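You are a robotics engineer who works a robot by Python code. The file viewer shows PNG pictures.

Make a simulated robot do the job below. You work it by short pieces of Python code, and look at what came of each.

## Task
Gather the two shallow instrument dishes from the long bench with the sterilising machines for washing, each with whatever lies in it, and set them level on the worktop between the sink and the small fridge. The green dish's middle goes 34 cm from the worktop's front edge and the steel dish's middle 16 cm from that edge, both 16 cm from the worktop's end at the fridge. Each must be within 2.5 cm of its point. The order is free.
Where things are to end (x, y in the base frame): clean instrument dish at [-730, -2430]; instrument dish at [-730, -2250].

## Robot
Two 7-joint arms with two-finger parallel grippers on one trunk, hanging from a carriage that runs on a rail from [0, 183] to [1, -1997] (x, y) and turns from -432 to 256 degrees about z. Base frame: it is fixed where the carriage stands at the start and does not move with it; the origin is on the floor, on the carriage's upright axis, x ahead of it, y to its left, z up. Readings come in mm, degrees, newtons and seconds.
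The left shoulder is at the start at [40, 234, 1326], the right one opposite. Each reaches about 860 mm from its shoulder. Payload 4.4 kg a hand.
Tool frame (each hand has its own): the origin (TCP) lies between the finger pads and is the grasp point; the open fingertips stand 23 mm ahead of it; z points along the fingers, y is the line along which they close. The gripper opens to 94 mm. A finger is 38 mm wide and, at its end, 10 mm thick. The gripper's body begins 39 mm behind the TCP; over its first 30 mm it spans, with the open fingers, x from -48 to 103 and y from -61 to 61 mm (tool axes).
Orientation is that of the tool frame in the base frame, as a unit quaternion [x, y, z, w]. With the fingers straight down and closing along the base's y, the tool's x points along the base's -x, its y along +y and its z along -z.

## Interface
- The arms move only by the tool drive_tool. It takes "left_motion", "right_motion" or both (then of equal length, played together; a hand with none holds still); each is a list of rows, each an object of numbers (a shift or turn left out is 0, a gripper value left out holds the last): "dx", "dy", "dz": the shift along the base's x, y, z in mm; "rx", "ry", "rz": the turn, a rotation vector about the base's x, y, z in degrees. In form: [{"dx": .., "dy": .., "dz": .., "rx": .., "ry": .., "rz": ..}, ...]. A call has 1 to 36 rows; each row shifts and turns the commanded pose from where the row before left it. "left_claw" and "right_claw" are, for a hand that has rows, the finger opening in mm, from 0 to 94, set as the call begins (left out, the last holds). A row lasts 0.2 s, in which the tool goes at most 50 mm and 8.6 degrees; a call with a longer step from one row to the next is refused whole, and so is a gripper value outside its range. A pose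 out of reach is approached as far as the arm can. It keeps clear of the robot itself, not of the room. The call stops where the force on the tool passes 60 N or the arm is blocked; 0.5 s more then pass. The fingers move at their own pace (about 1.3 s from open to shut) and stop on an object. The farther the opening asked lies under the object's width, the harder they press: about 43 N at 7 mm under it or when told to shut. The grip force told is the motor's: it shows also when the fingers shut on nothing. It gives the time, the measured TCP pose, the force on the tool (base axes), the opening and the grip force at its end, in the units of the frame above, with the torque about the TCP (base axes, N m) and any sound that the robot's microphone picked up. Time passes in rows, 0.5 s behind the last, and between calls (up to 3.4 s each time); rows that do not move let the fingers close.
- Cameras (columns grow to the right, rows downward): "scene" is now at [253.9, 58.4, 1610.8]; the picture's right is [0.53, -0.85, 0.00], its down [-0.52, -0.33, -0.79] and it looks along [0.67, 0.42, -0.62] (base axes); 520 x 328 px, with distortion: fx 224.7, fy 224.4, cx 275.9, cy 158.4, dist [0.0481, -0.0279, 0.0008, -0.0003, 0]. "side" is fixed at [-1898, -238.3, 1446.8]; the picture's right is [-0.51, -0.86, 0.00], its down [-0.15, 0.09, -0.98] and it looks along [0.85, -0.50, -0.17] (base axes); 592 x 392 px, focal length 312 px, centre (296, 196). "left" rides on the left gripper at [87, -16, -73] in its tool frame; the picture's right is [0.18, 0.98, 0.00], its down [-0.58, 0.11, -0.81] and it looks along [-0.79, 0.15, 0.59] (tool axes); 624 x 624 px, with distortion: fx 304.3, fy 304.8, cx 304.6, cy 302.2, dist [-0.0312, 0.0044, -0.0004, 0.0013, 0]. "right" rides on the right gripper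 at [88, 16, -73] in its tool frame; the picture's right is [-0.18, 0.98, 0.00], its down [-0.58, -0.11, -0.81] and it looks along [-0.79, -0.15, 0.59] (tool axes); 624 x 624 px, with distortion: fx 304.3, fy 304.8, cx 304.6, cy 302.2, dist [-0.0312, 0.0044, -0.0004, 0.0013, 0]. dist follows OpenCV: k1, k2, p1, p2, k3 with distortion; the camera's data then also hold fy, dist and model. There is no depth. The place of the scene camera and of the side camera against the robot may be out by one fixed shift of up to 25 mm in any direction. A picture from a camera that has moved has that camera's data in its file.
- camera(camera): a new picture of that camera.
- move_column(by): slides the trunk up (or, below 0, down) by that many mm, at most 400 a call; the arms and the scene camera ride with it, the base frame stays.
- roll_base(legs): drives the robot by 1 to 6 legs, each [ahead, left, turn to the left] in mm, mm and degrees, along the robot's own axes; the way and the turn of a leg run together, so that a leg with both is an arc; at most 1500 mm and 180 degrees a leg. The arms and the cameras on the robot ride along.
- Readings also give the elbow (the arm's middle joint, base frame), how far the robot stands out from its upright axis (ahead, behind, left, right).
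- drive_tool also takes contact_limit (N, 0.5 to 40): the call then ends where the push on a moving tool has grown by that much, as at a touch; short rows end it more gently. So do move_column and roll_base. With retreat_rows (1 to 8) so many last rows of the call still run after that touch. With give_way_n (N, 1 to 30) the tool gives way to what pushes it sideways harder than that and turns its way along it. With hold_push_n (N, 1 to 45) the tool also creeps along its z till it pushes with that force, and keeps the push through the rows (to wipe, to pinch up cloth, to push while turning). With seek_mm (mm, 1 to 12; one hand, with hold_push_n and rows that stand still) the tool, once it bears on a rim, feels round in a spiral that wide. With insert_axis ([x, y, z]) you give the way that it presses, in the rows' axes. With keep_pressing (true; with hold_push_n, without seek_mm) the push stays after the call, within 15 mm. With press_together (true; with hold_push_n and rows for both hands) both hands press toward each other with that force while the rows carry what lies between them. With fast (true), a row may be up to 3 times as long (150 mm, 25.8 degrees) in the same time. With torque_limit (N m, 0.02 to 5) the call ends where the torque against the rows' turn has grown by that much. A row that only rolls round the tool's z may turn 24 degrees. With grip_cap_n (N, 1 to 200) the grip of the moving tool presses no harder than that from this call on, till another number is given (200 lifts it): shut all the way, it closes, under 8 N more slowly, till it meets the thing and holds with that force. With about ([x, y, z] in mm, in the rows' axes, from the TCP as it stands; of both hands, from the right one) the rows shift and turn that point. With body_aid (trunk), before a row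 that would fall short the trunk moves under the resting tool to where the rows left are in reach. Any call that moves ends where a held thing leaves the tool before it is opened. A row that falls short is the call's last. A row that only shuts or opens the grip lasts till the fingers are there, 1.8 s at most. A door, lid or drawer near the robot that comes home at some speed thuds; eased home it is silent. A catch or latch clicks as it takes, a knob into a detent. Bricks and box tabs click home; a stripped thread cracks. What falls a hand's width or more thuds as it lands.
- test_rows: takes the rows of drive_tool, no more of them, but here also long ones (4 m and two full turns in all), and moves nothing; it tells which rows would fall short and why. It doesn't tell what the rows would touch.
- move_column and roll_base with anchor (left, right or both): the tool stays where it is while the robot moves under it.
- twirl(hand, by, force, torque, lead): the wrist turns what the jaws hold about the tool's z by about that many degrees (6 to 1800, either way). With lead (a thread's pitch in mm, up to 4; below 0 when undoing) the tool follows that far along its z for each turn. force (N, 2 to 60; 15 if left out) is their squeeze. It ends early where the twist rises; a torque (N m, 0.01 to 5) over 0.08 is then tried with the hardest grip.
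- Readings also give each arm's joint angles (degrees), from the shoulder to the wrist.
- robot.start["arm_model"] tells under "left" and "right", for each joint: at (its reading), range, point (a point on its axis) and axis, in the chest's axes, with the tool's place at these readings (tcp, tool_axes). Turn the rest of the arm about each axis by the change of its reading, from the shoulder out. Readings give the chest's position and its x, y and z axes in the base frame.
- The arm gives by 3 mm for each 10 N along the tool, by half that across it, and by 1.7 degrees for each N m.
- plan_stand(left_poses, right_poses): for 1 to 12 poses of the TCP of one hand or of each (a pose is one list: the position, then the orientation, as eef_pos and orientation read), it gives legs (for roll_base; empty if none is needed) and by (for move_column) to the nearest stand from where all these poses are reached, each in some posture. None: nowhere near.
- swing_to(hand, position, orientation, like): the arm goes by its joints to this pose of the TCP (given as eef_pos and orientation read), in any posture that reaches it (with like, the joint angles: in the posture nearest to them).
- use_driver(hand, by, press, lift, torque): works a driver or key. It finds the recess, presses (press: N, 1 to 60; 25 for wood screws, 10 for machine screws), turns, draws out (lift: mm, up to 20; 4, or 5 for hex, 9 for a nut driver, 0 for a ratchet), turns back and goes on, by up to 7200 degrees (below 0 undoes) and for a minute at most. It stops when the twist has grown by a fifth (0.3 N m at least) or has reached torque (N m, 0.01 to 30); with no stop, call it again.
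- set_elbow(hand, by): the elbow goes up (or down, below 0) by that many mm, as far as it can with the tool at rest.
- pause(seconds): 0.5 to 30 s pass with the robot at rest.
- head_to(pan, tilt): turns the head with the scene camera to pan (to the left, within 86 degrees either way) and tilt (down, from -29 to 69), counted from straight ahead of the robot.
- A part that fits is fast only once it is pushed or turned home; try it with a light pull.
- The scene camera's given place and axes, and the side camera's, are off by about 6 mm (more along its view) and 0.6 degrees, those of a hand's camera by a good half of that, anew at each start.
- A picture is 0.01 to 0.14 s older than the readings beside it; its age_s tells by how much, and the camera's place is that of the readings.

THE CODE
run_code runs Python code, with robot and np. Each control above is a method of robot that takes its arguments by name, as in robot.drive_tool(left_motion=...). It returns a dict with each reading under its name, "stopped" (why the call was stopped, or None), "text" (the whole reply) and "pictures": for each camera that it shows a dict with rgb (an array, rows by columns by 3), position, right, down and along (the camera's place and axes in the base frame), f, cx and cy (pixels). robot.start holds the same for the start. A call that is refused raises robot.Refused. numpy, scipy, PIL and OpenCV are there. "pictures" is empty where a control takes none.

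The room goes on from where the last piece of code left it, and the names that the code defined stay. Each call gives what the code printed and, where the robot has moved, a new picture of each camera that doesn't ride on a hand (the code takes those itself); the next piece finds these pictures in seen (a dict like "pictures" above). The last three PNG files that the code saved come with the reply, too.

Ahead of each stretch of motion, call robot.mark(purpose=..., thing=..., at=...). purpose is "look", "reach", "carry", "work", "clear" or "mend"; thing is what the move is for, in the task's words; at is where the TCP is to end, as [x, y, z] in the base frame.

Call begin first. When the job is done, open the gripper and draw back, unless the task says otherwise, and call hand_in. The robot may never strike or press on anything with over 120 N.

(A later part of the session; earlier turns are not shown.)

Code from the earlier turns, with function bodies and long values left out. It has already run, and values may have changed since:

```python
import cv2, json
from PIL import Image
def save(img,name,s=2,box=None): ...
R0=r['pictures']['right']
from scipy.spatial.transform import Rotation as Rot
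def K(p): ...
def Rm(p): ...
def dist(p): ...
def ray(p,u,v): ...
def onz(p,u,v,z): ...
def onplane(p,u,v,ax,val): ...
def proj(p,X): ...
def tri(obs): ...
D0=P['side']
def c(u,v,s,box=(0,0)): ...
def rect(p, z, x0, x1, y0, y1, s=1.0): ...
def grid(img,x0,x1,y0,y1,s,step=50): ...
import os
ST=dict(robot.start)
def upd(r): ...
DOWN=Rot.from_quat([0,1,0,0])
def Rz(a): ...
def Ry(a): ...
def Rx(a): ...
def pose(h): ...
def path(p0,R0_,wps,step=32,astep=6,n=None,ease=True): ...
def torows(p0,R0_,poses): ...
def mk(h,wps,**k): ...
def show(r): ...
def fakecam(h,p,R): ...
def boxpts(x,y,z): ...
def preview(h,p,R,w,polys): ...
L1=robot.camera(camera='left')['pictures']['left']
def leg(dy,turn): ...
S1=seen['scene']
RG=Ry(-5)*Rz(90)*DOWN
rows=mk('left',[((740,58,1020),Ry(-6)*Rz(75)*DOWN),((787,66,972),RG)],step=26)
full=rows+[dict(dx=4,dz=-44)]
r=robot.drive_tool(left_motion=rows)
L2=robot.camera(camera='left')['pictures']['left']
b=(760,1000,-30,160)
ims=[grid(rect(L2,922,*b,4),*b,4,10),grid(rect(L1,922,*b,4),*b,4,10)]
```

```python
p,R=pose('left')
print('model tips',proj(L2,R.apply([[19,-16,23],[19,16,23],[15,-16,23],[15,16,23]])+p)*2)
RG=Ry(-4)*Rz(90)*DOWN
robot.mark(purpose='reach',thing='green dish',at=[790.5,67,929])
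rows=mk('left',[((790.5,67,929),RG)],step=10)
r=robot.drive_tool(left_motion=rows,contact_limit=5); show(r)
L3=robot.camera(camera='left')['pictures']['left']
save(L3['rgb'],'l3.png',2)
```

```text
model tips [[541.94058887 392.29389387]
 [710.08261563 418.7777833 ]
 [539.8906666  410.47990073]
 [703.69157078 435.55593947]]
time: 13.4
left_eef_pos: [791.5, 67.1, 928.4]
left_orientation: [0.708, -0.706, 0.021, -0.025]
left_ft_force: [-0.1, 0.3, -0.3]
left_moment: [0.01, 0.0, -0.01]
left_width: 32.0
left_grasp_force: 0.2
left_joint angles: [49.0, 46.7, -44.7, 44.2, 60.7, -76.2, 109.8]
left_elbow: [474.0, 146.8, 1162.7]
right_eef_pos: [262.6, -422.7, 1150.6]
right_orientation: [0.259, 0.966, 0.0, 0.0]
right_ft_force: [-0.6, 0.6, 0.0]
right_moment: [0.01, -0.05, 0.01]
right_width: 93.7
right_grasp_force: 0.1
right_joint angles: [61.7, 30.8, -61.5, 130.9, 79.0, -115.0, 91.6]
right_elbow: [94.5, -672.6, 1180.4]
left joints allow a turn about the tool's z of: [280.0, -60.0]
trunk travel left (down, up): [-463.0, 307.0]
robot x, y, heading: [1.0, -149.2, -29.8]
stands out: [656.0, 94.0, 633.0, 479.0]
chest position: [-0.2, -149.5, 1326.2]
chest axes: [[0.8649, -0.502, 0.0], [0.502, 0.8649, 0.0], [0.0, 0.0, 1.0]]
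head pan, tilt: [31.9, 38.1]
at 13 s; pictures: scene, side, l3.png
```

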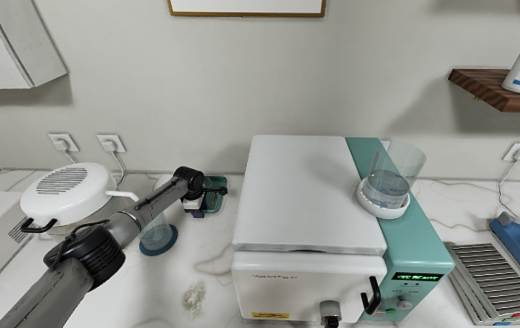

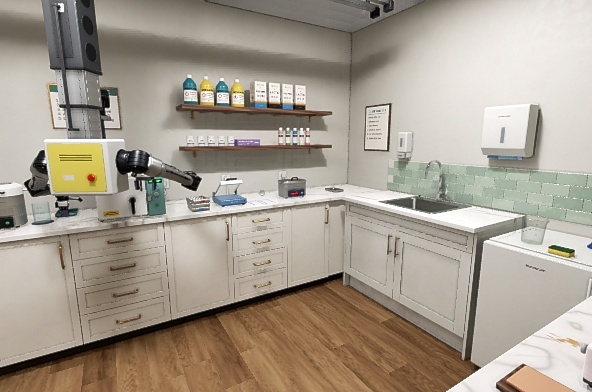

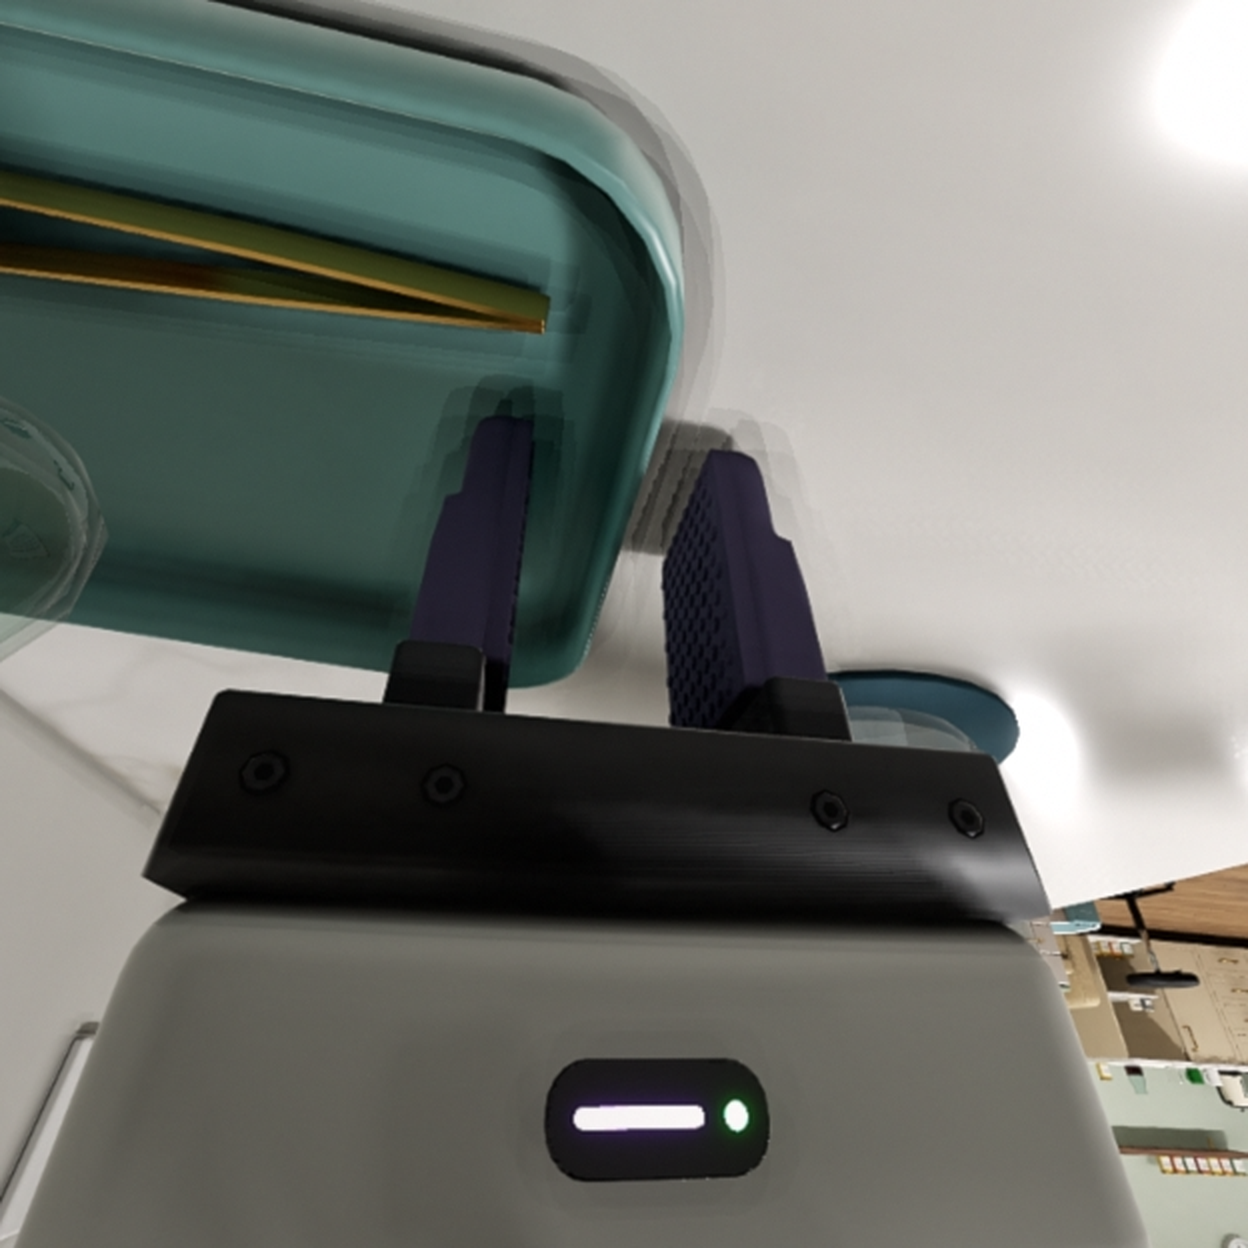

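```python
r=robot.drive_tool(left_motion=[dict(dx=0)],left_claw=0); show(r)
L4=robot.camera(camera='left')['pictures']['left']
save(L4['rgb'],'l4.png',2)
```

```text
time: 14.4
left_eef_pos: [791.5, 66.9, 928.5]
left_orientation: [0.708, -0.706, 0.019, -0.023]
left_ft_force: [0.6, 0.2, -0.3]
left_mean force: [-0.11, -0.18, 0.01]
left_moment: [0.01, 0.13, -0.03]
left_width: 1.9
left_grasp_force: 42.8
left_joint angles: [49.2, 46.6, -44.7, 43.9, 60.7, -76.4, 109.6]
left_elbow: [471.1, 144.4, 1164.0]
right_eef_pos: [262.7, -422.8, 1150.7]
right_orientation: [0.259, 0.966, 0.0, 0.0]
right_ft_force: [0.3, -0.4, 0.4]
right_mean force: [-0.05, -0.32, -0.03]
right_moment: [-0.01, 0.0, 0.05]
right_width: 93.7
right_grasp_force: 0.1
right_joint angles: [61.7, 30.8, -61.5, 130.9, 79.0, -115.0, 91.6]
right_elbow: [94.5, -672.6, 1180.4]
left joints allow a turn about the tool's z of: [280.0, -60.0]
trunk travel left (down, up): [-463.0, 307.0]
robot x, y, heading: [1.0, -149.2, -29.8]
stands out: [657.0, 94.0, 633.0, 479.0]
chest position: [-0.1, -149.5, 1326.2]
chest axes: [[0.8649, -0.502, 0.0], [0.502, 0.8649, 0.0], [0.0, 0.0, 1.0]]
head pan, tilt: [31.9, 38.1]
at 14 s; pictures: scene, side, l4.png
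```

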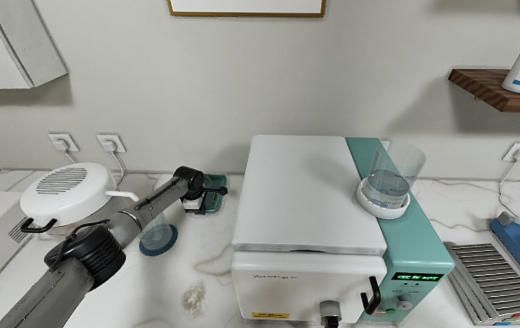

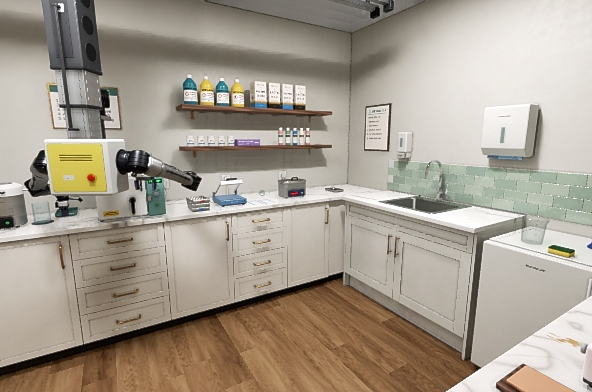

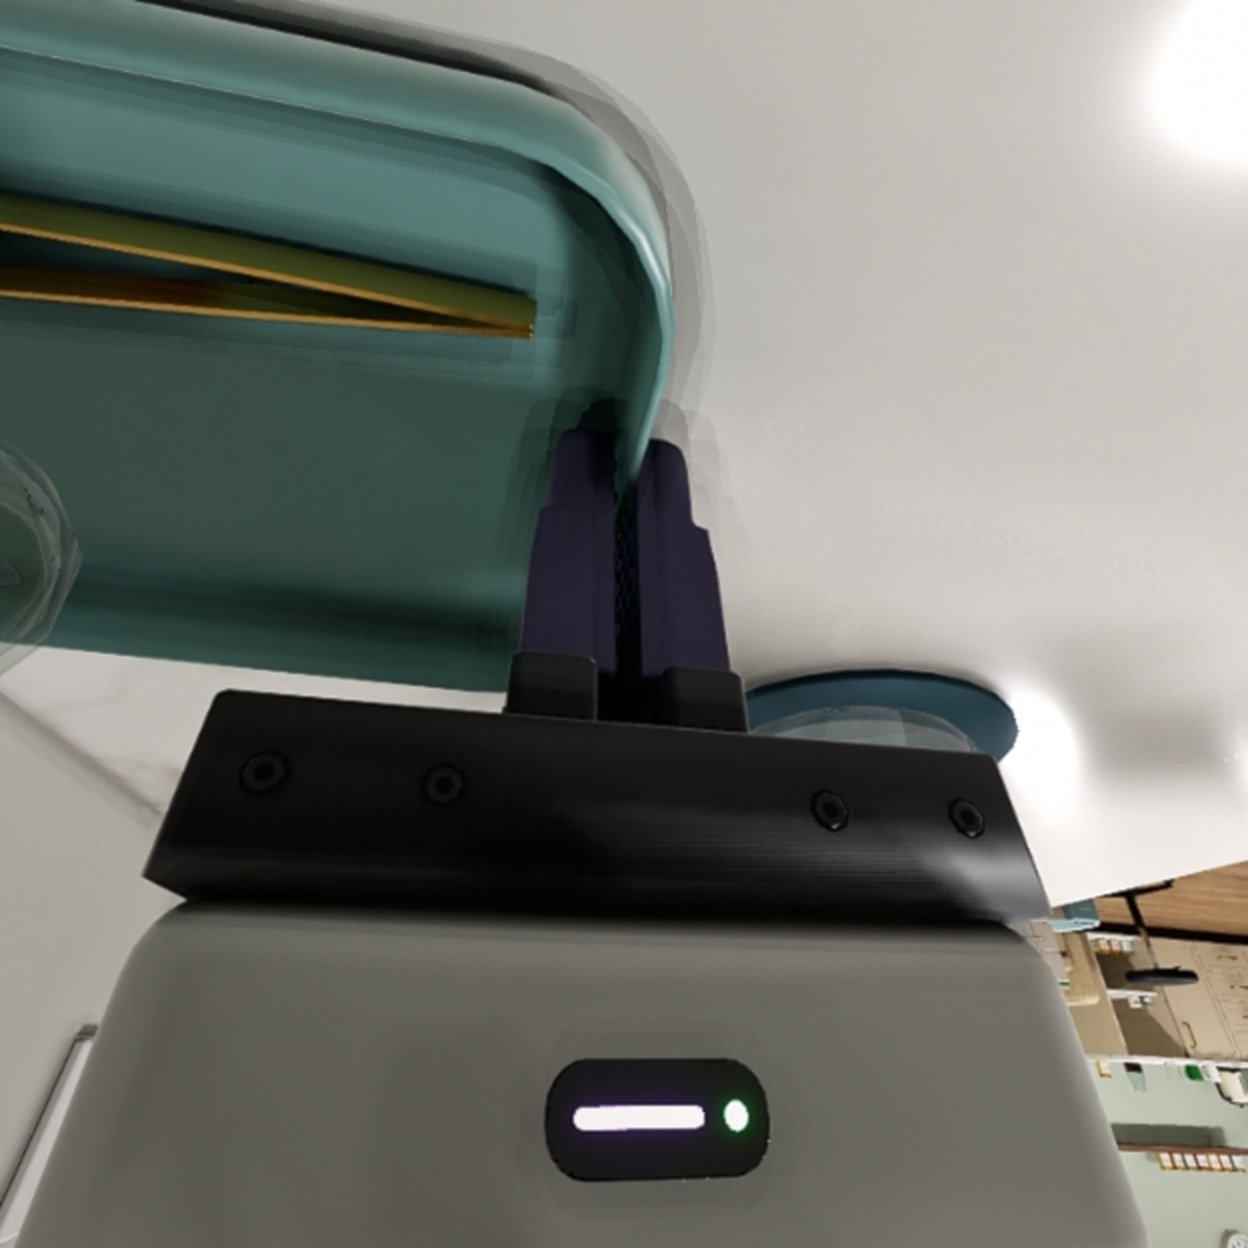

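```python
def rimz(pic,pts,y): return np.array([onplane(pic,*c(u,v,2),1,y) for u,v in pts])
def edge_col(pic,u,v0,v1,sign):
    im=cv2.GaussianBlur(np.asarray(pic['rgb']).astype(float),(0,0),0.8); col=im[v0:v1,u,0]
    g=np.gradient(col)*sign; i=np.argmax(g); 
    d=0.5*(g[i-1]-g[i+1])/(g[i-1]-2*g[i]+g[i+1]) if 0<i<len(g)-1 else 0
    return v0+i+d
def sideline(pic,us,vf,y,sign,w=8):
    P_=np.array([onplane(pic,u,edge_col(pic,u,int(vf(u))-w,int(vf(u))+w,sign),1,y) for u in us]); k=np.polyfit(P_[:,0]-800,P_[:,2],1); return np.degrees(np.arctan(k[0])).round(2),k[1].round(1)
print('L3 left rim',sideline(L3,range(45,190,10),lambda u:306+u*0.155,131,1))
print('L4 left rim',sideline(L4,range(45,190,10),lambda u:321+u*0.1,131,1))
for nm,pic,pts in (('L3',L3,[(2,25),(520,145)]),('L4',L4,[(2,48),(510,150)])):
    q=rimz(pic,pts,3.5); print(nm,q.round(1),np.degrees(np.arctan((q[0,2]-q[1,2])/(q[0,0]-q[1,0]))))
p,R=pose('left'); print(R.as_matrix().round(3))
```

```text
L3 left rim (np.float64(-0.08), np.float64(923.3))
L4 left rim (np.float64(2.67), np.float64(924.9))
L3 [[864.4   3.5 926.2]
 [812.6   3.5 926.8]] -0.6645158525342748
L4 [[857.8   3.5 934.8]
 [812.6   3.5 932.3]] 3.2530668975191004
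[[ 0.003 -0.998  0.059]
 [-1.    -0.003  0.006]
 [-0.006 -0.059 -0.998]]
at 14 s; pictures: none, as the robot has not moved
```

```python
from scipy.optimize import least_squares
# calibrate the side camera on known places
def adj(p,x):
    d=dict(p); Rr=Rot.from_rotvec(np.radians(x[3:6])); d['position']=np.array(p['position'])+x[:3]
    for k in('right','down','along'): d[k]=Rr.apply(p[k])
    return d
pts=[((680,179,904),c(228,423,10,(20,180))),((-890,-2090,901),c(866,530,6,(330,140))),((394,-2090,901),c(725,368,10,(270,160)))]
def res(x):
    d=adj(D0,x); e=[]
    for X,uv in pts: e+=list((proj(d,X)[0]-uv)/0.7)
    e.append((onz(d,*c(495,652,3),901)[0]-394)/25)
    q=onz(d,*c(1172,452,6,(330,140)),901); e.append((q[0]+890)/10)
    q=onplane(d,*c(772,238,10,(270,160)),0,1018); e.append((q[2]-901)/6)
    return np.r_[e,x[:3]/14,x[3:]/0.5]
s=least_squares(res,np.zeros(6)); XD=s.x; print(XD.round(2),s.fun.round(1)); DC=adj(D0,XD)
B=(330,140)
tb=onz(DC,*c(665,352,6,B),901); print('tap base',tb.round())
print('spout end',onplane(DC,*c(575,228,6,B),0,tb[0]).round(),'top',onplane(DC,*c(630,120,6,B),0,tb[0]).round())
print('sink',[onz(DC,*c(u,v,6,B),901).round() for u,v in [(295,370),(605,443),(850,400),(540,330)]])
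print('back corner',onz(DC,*c(1172,452,6,B),901).round(), onplane(DC,*c(772,238,10,(270,160)),0,1018).round())
print('soap',onplane(DC,*c(430,110,6,B),1,-2630).round(),'towel',[onplane(DC,*c(u,v,6,B),1,-2600).round() for u,v in [(910,80),(1170,95),(1050,120)]])
print('jug',onplane(DC,*c(1215,610,6,B),2,840).round())
B2=(270,160)
print('bath feet',[onz(DC,*c(u,v,10,B2),901).round() for u,v in [(165,382),(330,368),(88,355)]])
print('bath top',onplane(DC,*c(250,172,10,B2),0,680).round())
print('steel',[onz(DC,*c(u,v,10,B2),z).round() for u,v,z in [(550,290,922),(655,326,901),(738,298,922)]])
print('lever',tri([(R0,*c(150,385,2)),(DC,*c(403,640,3))]), tri([(R0,*c(45,525,2)),(DC,*c(396,596,3))]))
print('beaker on top',onz(S1,385,203,1200).round())
save(S1['rgb'],'s1.png',3)
```

```text
[ -4.04  -4.6  -13.29   0.47   0.17  -0.21] [ 0.7 -0.1  1.1  0.3 -2.7 -0.7  0.3  0.3  0.1 -0.3 -0.3 -0.9  0.9  0.3
 -0.4]
tap base [ -184. -2777.   901.]
spout end [ -184. -2547.  1104.] top [ -184. -2653.  1253.]
sink [array([   12., -2208.,   901.]), array([ -509., -2194.,   901.]), array([ -525., -2677.,   901.]), array([   40., -2778.,   901.])]
back corner [ -887. -2712.   901.] [ 1018. -2690.   902.]
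soap [  158. -2630.  1252.] towel [array([ -604., -2600.,  1326.]), array([ -887., -2600.,  1319.]), array([ -768., -2600.,  1286.])]
jug [-1103. -2314.   840.]
bath feet [array([  585., -1609.,   901.]), array([  565., -1775.,   901.]), array([  750., -1614.,   901.])]
bath top [  680. -1757.  1077.]
steel [array([  729., -2149.,   922.]), array([  589., -2179.,   901.]), array([  582., -2281.,   922.])]
lever (array([ 407.7, -348.4,  953.6]), array([2., 2.])) (array([ 404.7, -342.8, 1054.7]), array([1.6, 1.6]))
beaker on top [ 611. -471. 1200.]
at 14 s; pictures: s1.png
```

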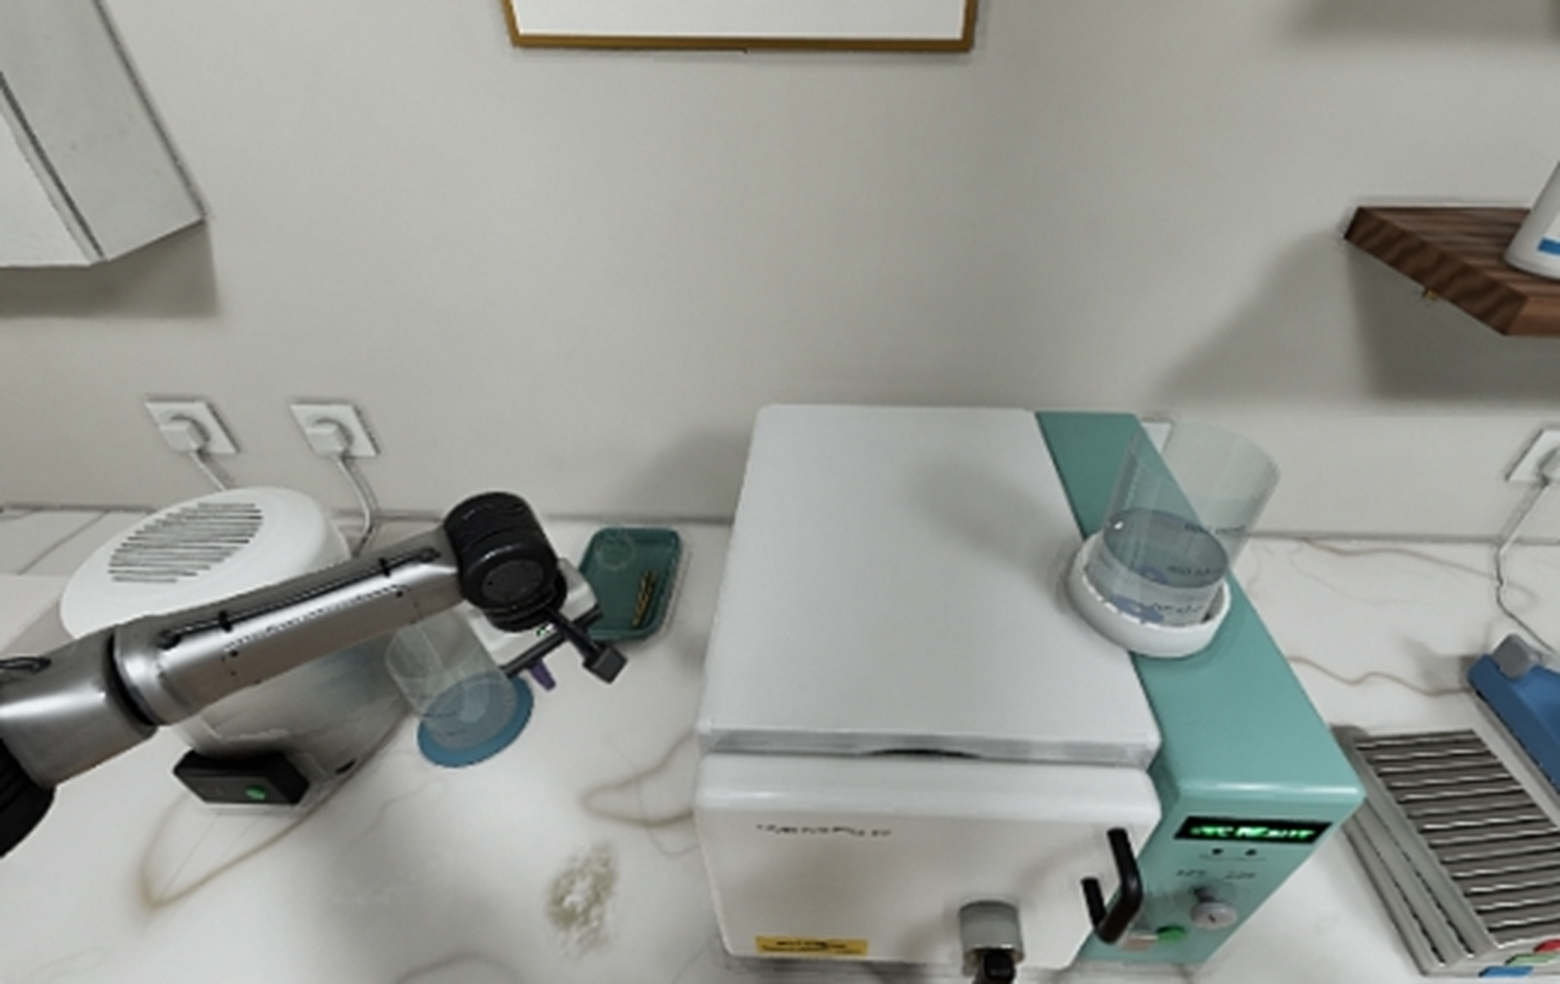

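```python
robot.mark(purpose='carry',thing='green dish',at=[770,52,980])
RGl=Ry(-0.6)*Rz(90)*DOWN
rows=mk('left',[((789,65,950),Ry(-1.5)*Rz(90)*DOWN),((770,52,980),RGl)],step=14)
r=robot.drive_tool(left_motion=rows); show(r)
L5=robot.camera(camera='left')['pictures']['left']
save(L5['rgb'],'l5.png',2)
p,R=pose('left')
print('left rim slope',sideline(L5,range(45,190,10),lambda u:321+u*0.1,p[1]+64,1))
```

```text
time: 16.2
left_eef_pos: [769.7, 53.3, 982.1]
left_orientation: [-0.706, 0.708, -0.008, 0.007]
left_ft_force: [0.7, -0.2, -0.2]
left_moment: [0.02, -0.04, 0.0]
left_width: 0.1
left_grasp_force: 30.4
left_joint angles: [48.6, 52.4, -45.0, 58.6, 64.1, -84.9, 117.4]
left_elbow: [467.4, 178.8, 1181.0]
right_eef_pos: [262.3, -422.9, 1150.5]
right_orientation: [0.259, 0.966, 0.0, 0.0]
right_ft_force: [-0.2, -0.5, -0.3]
right_moment: [-0.01, 0.0, 0.01]
right_width: 93.7
right_grasp_force: 0.1
right_joint angles: [61.6, 30.8, -61.5, 131.0, 79.0, -115.0, 91.6]
right_elbow: [90.7, -667.4, 1180.0]
left joints allow a turn about the tool's z of: [290.0, -60.0]
trunk travel left (down, up): [-463.0, 307.0]
robot x, y, heading: [1.0, -149.2, -29.8]
stands out: [647.0, 94.0, 616.0, 480.0]
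chest position: [-0.1, -149.5, 1326.4]
chest axes: [[0.8649, -0.502, 0.0], [0.502, 0.8649, 0.0], [0.0, 0.0, 1.0]]
head pan, tilt: [31.9, 38.1]
left rim slope (np.float64(-2.02), np.float64(976.9))
at 16 s; pictures: scene, side, l5.png
```

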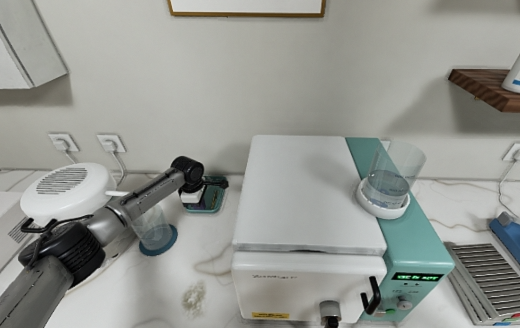

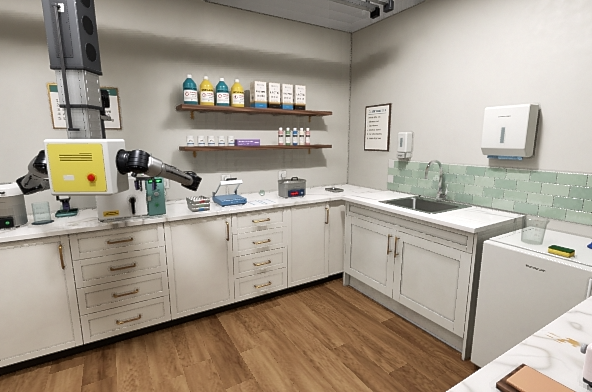

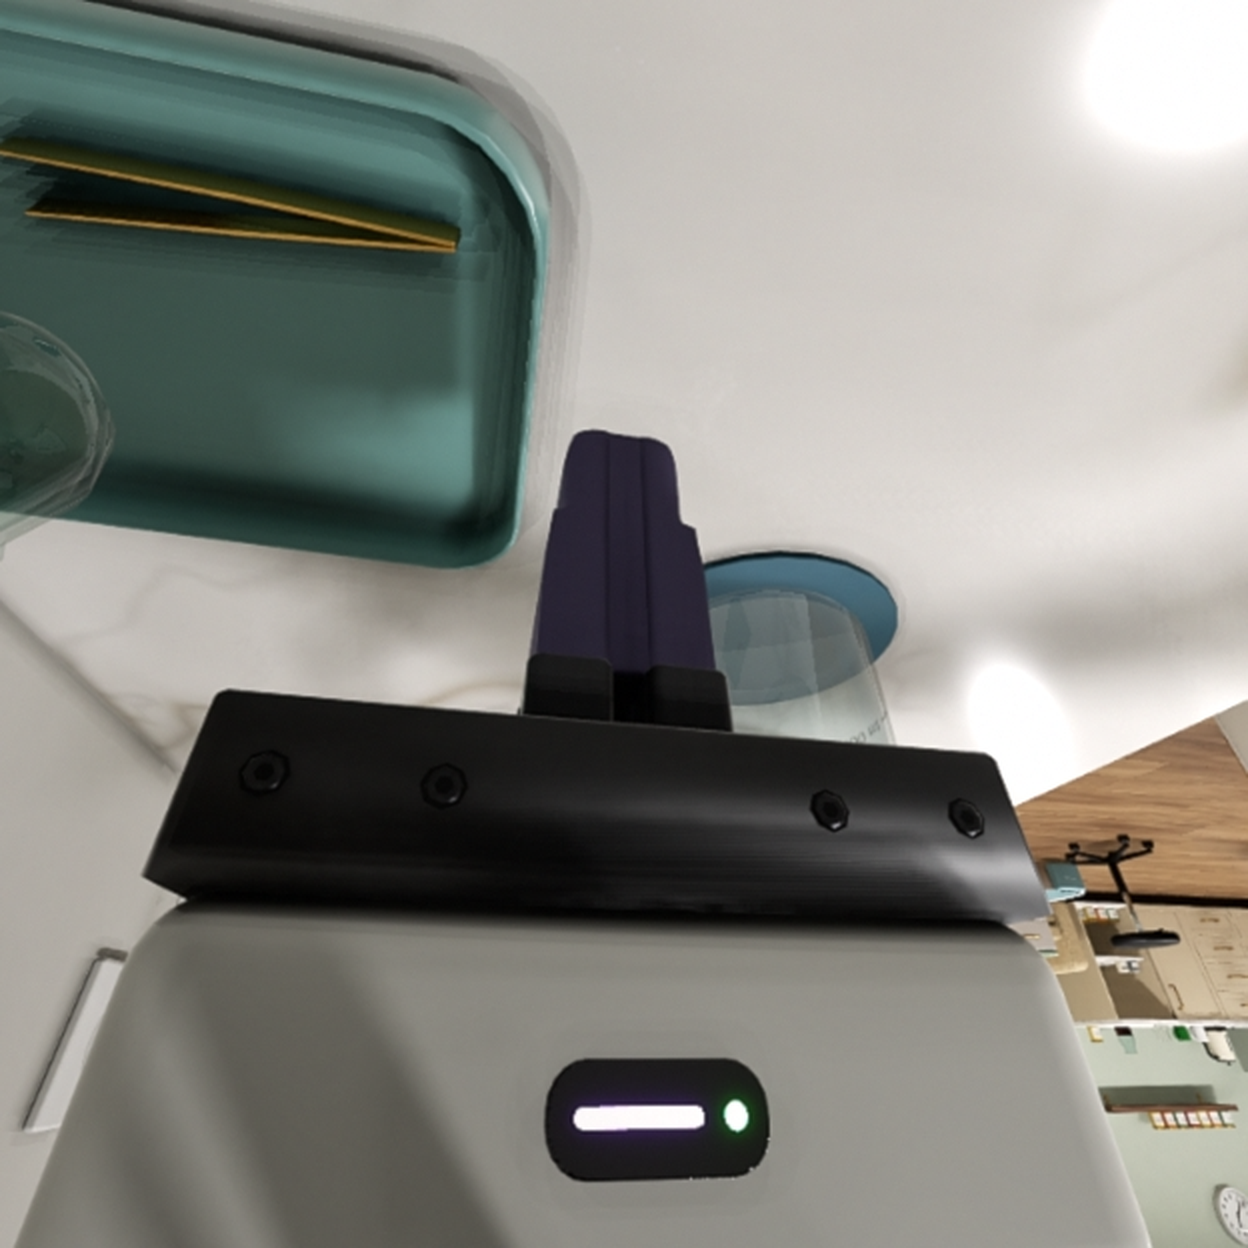

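```python
print(r['stopped'])
b=(760,1000,-30,160)
ims=[grid(rect(q,924,*b,3),*b,3,10) for q in (L2,L3,L5)]
Image.fromarray(np.hstack(ims)).save('rect4.png')
def gam(im,g=0.5): return (255*(np.asarray(im)/255.)**g).astype(np.uint8)
save(np.hstack([gam(L3['rgb'])[130:380,230:400],gam(L4['rgb'])[130:380,230:400]]),'g.png',5)
print(open('printed.txt').read()[-300:]); print(os.listdir('pics'))
```

```text
None

['001_scene.png', '014_left.png', '015_scene.json', '002_left.png', '011_side.png', '009_scene.png', '009_side.png', '000_scene.png', '000_left.json', '003_right.png', '011_scene.png', '006_scene.png', '000_left.png', '009_scene.json', '018_side.png', '008_left.png', '015_side.png', '011_scene.json', '021_scene.png', '015_side.json', '017_left.json', '000_scene.json', '021_scene.json', '020_left.png', '006_side.json', '001_side.png', '001_side.json', '024_scene.png', '008_left.json', '000_right.png', '023_left.json', '009_side.json', '021_side.json', '006_side.png', '015_scene.png', '020_left.json', '017_left.png', '023_left.png', '021_side.png', '024_scene.json', '006_scene.json', '002_left.json', '018_side.json', '014_left.json', '018_scene.json', '018_scene.png', '024_side.png', '024_side.json', '011_side.json', '000_side.json', '003_right.json', '001_scene.json', '000_right.json', '000_side.png']
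at 16 s; pictures: rect4.png, g.png
```

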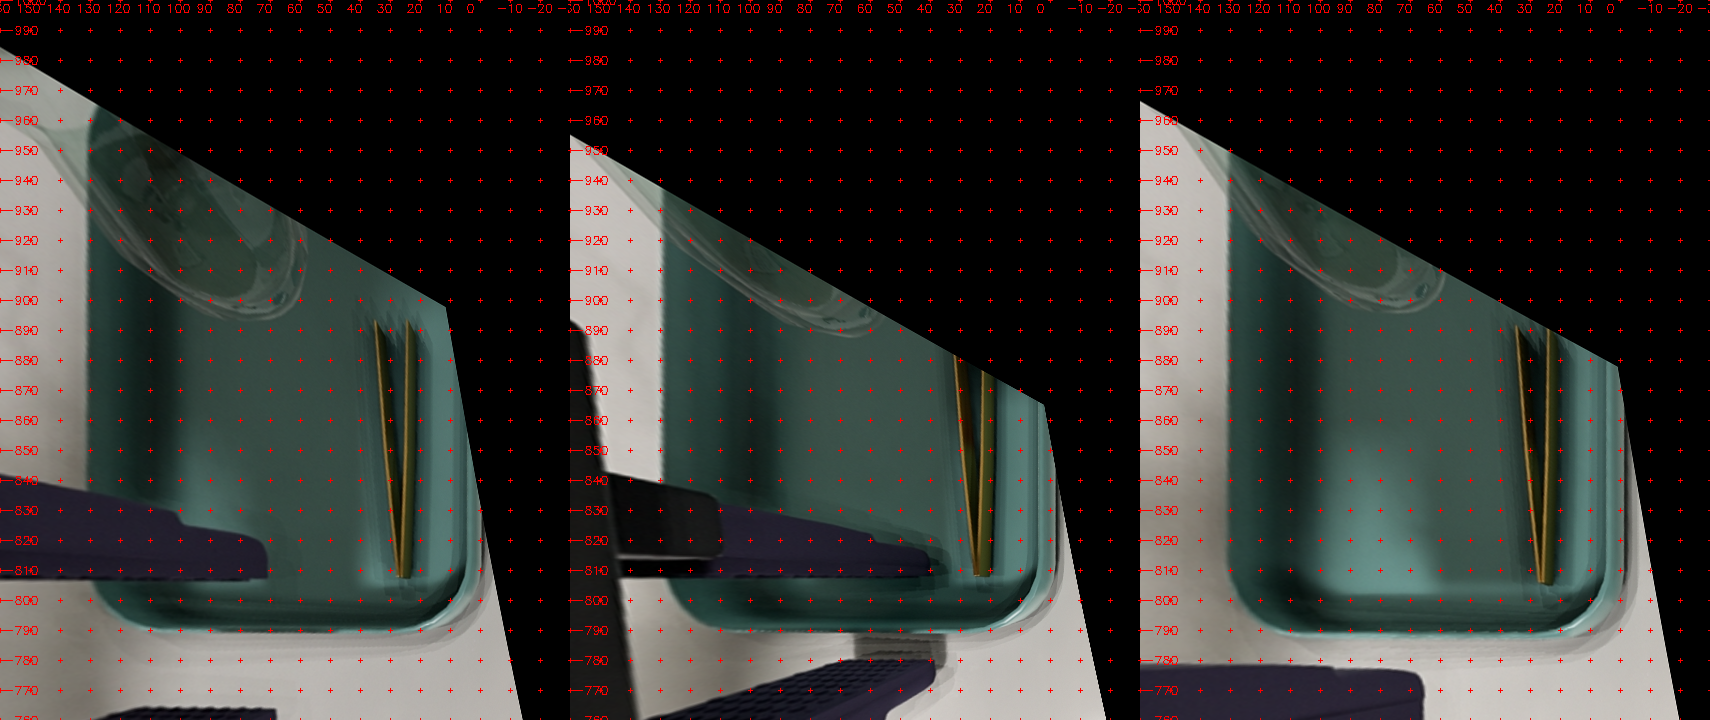

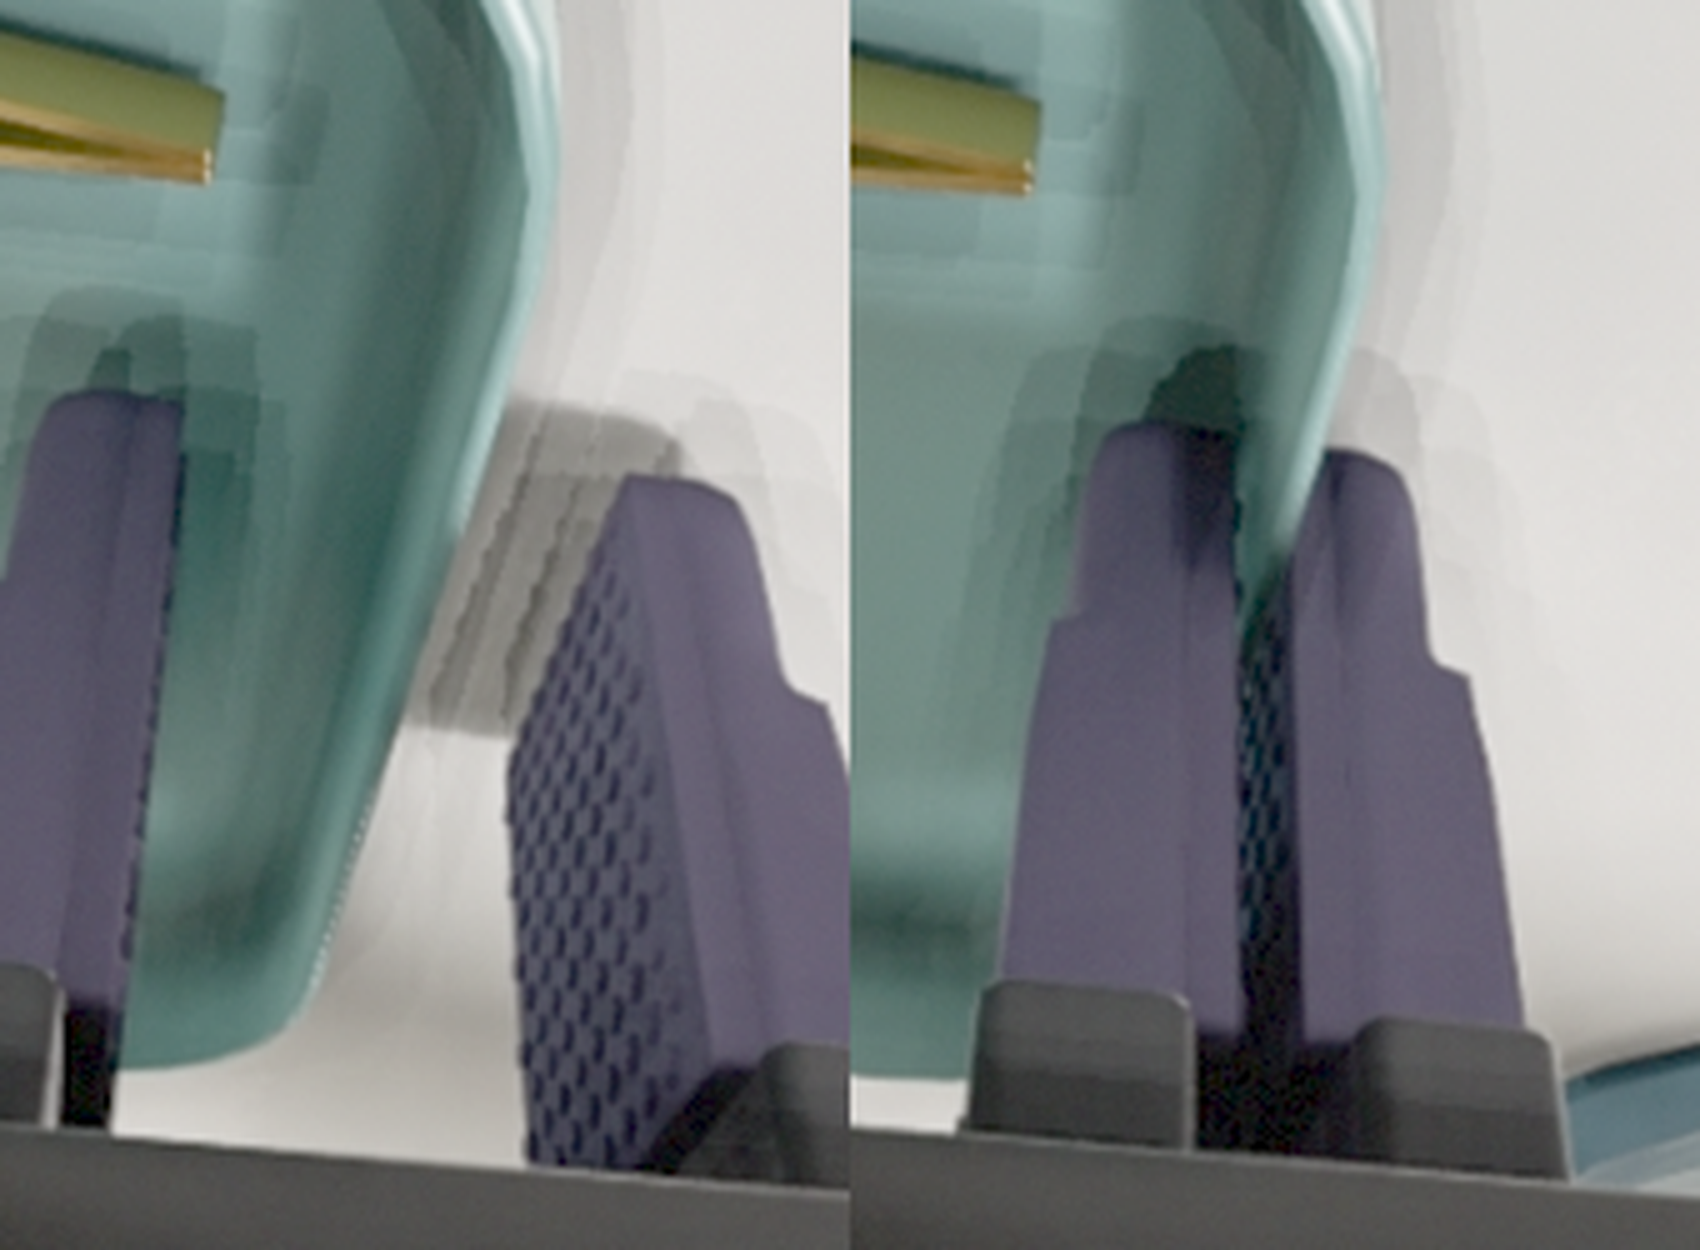

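```python
tc=fakecam('left',np.zeros(3),Rot.identity()); print(tc['position'])
for nm,(u,v),y in [('near R',c(712,452,2),16),('far R',c(663,572,2),16),('near L',c(533,421,2),-16),('open near R',c(860,474,2),47),('open far R',c(783,583,2),47),('open near L',c(360,396,2),-47),('open far L',c(383,520,2),-47)]:
    print(nm,onplane(tc,u,v,1,y).round(1),'on z23',onplane(tc,u,v,2,23).round(1))
print(tri([(tc,*c(712,452,2))]+[(dict(tc,position=tc['position']+np.array([0,-31,0])),*c(860,474,2))]))
print(tri([(tc,*c(533,421,2))]+[(dict(tc,position=tc['position']+np.array([0,31,0])),*c(360,396,2))]))
print(tri([(tc,*c(663,572,2))]+[(dict(tc,position=tc['position']+np.array([0,-31,0])),*c(783,583,2))]))
for x in (12,15,19): print(x,'tip',onplane(tc,325,220,0,x).round(1),'rim',onplane(tc,317,243,0,x).round(1))
print('tweezer end top',tri([(L2,*c(550,230,2)),(L3,*c(543,331,2)),(L1,*c(748,297,5,(20,130)))]),'bottom',tri([(L2,*c(555,207,2)),(L3,*c(549,296,2))]))
print('coaster', [onz(q,*c(u,v,2),904).round(1) for q,u,v in [(L2,860,574),(L3,890,669),(L5,785,551)]])
ims=[np.array(Image.open(f'pics/{n}_side.png').convert('RGB'))[190:230,45:90] for n in ('018','021','024')]
save(np.hstack(ims),'sd.png',12)
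```

```text
[ 87.6 -17.4 -73.3]
near R [15.9 16.  19.3] on z23 [13.  17.4 23. ]
far R [-21.1  16.   19.4] on z23 [-25.3  17.3  23. ]
near L [ 189.   -16.  -205.8] on z23 [ 13.9 -18.4  23. ]
open near R [16.  47.  19.5] on z23 [13.3 49.4 23. ]
open far R [-21.3  47.   20.8] on z23 [-23.9  48.5  23. ]
open near L [ 21.  -47.   13.6] on z23 [ 13.7 -50.2  23. ]
open far L [-10.6 -47.   15.4] on z23 [-19.  -49.5  23. ]
(array([15.8, 16.1, 19.6]), array([0.1, 0.1]))
(array([ 15.6, -18.4,  20.6]), array([0.1, 0.1]))
(array([-22.4,  16.5,  21.1]), array([0.4, 0.4]))
12 tip [12.   5.1 25. ] rim [12.   1.4 10.9]
15 tip [15.   4.2 21.1] rim [15.   0.7  7.6]
19 tip [19.   3.  15.9] rim [19.  -0.3  3.1]
tweezer end top (array([808.8,  30.9, 914.8]), array([0.4, 0.3, 0.1])) bottom (array([809.6,  32.2, 900.9]), array([0.1, 0.1]))
coaster [array([693.2, 120.7, 904. ]), array([696.6, 118.8, 904. ]), array([691.1, 120.3, 904. ])]
at 16 s; pictures: sd.png
```

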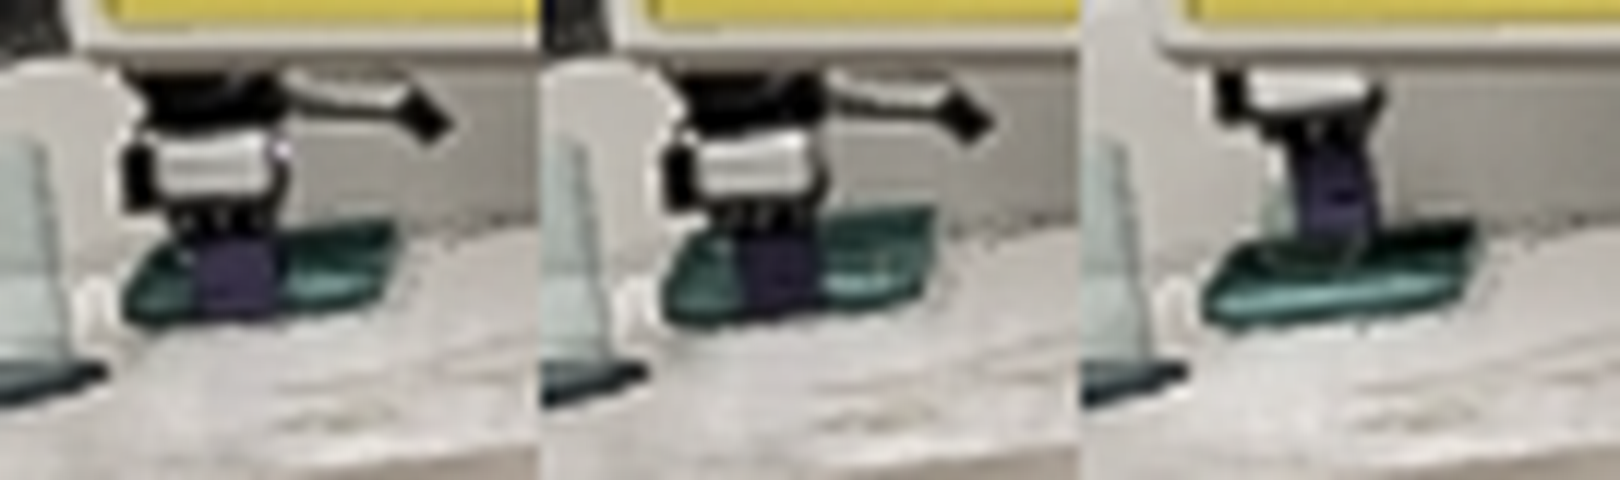

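```python
RG=Ry(-0.4)*Rz(90)*DOWN
rows=mk('left',[((784,64,964),RG),((788.5,67,946),RG)],step=12)
print(robot.test_rows(left_motion=rows+[dict(dz=-24)])['text'])
robot.mark(purpose='mend',thing='green dish',at=[788.5,67,923.5])
r=upd(robot.drive_tool(left_motion=rows,left_claw=26)); print(r['stopped'],r['left_eef_pos'],r['left_width'])
p,R=pose('left'); T=np.array([788.5,67,923.2])
fr=np.cumsum([5,5,4,3,2.2,1.6,1.2,1]);fr=fr/fr[-1]
rows=torows(p,R,[(p+(T-p)*f,Rot.from_rotvec((RG*R.inv()).as_rotvec()*f)*R) for f in fr])
r=robot.drive_tool(left_motion=rows,contact_limit=3); show(r)
L6=robot.camera(camera='left')['pictures']['left']
save(gam(L6['rgb'],0.7),'l6.png',2)
```

```text
every row is in reach
None [787.5, 67.3, 945.8] 25.6
time: 19.7
left_eef_pos: [787.6, 67.6, 926.3]
left_orientation: [0.71, -0.704, 0.004, -0.002]
left_ft_force: [-0.2, -0.3, 0.8]
left_moment: [0.0, 0.02, 0.01]
left_width: 25.6
left_grasp_force: 0.1
left_joint angles: [50.9, 45.1, -45.3, 39.8, 62.0, -78.2, 107.3]
left_elbow: [476.8, 133.8, 1167.6]
right_eef_pos: [262.3, -422.9, 1150.5]
right_orientation: [0.259, 0.966, 0.0, 0.0]
right_ft_force: [0.2, -0.6, -0.3]
right_moment: [0.01, 0.01, 0.04]
right_width: 93.7
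right_grasp_force: 0.1
right_joint angles: [61.6, 30.8, -61.5, 131.0, 79.0, -115.0, 91.6]
right_elbow: [95.1, -669.2, 1178.4]
left joints allow a turn about the tool's z of: [280.0, -70.0]
trunk travel left (down, up): [-464.0, 306.0]
robot x, y, heading: [1.0, -149.2, -29.8]
stands out: [659.0, 94.0, 633.0, 480.0]
chest position: [-0.1, -149.5, 1326.4]
chest axes: [[0.8649, -0.502, 0.0001], [0.502, 0.8649, 0.0], [-0.0001, 0.0, 1.0]]
head pan, tilt: [31.9, 38.1]
stopped in row 7 (left hand): the force on the tool changed by as much as was asked; the commanded pose now lies on the row's line, as far along as the tool got
at 20 s; pictures: scene, side, l6.png
```

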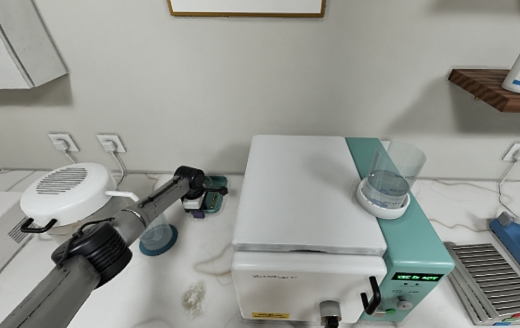

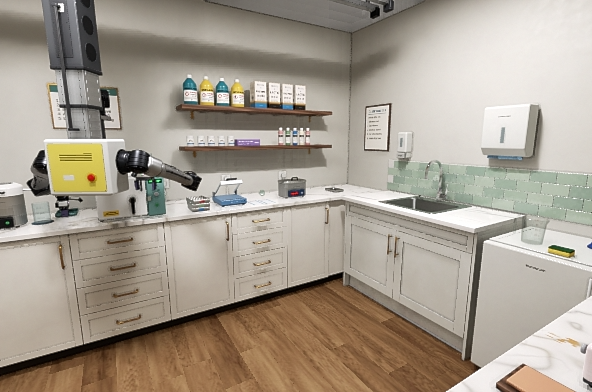

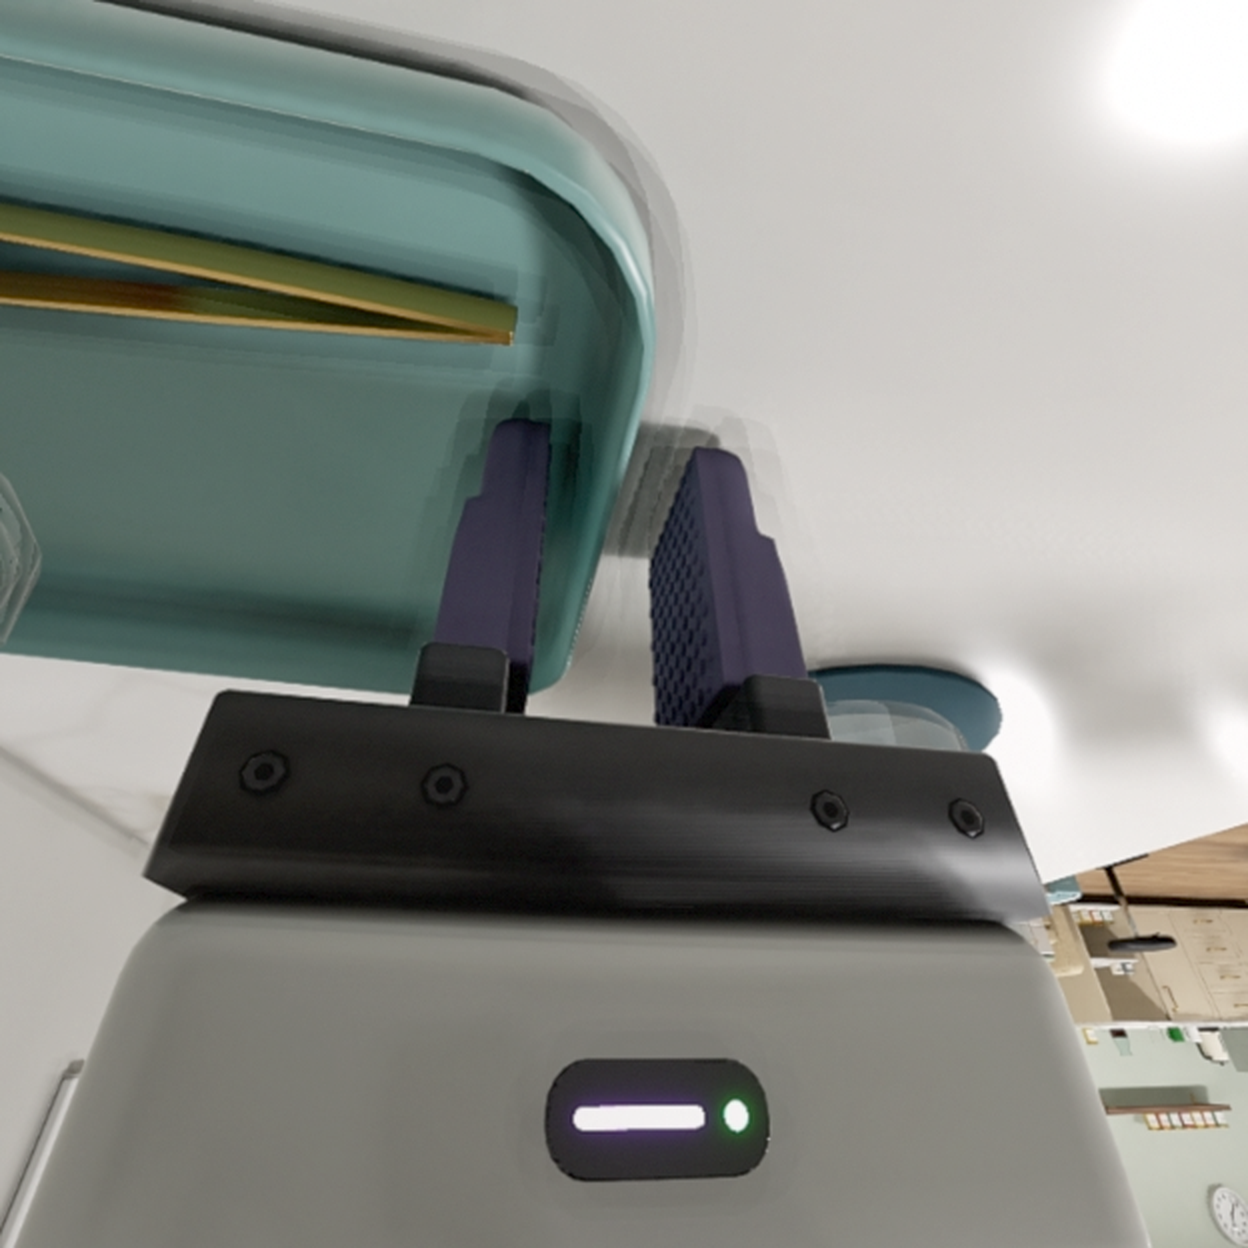

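```python
r=upd(robot.drive_tool(left_motion=[dict(dz=0.5),dict(),dict(),dict()] if False else [dict(dz=0.5),dict(dz=0),dict(dz=0),dict(dz=0)],left_claw=0))
keys=['time','stopped','left_eef_pos','left_orientation','left_mean force','left_moment','left_width','left_grasp_force']
print({k:r.get(k) for k in keys})
L7=robot.camera(camera='left')['pictures']['left']
robot.mark(purpose='carry',thing='green dish',at=[788,67,937])
r=upd(robot.drive_tool(left_motion=[dict(dz=d) for d in (1,2,2.5,2.5,2,0,0,0)]))
print({k:r.get(k) for k in keys})
L8=robot.camera(camera='left')['pictures']['left']
save(np.hstack([gam(L7['rgb'],0.7)[:400,:420],gam(L8['rgb'],0.7)[:400,:420]]),'l8.png',2.2)
```

```text
{'time': 21.2, 'stopped': None, 'left_eef_pos': [788.4, 66.2, 926.7], 'left_orientation': [0.709, -0.705, 0.003, -0.001], 'left_mean force': [0.23, 0.1, 0.35], 'left_moment': [0.01, 0.1, -0.01], 'left_width': 2.6, 'left_grasp_force': 43.7}
{'time': 23.6, 'stopped': None, 'left_eef_pos': [790.0, 67.0, 937.8], 'left_orientation': [0.709, -0.705, 0.004, -0.001], 'left_mean force': [0.18, -0.34, -1.83], 'left_moment': [0.02, 0.18, -0.02], 'left_width': 2.6, 'left_grasp_force': 42.6}
at 24 s; pictures: scene, side, l8.png
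```

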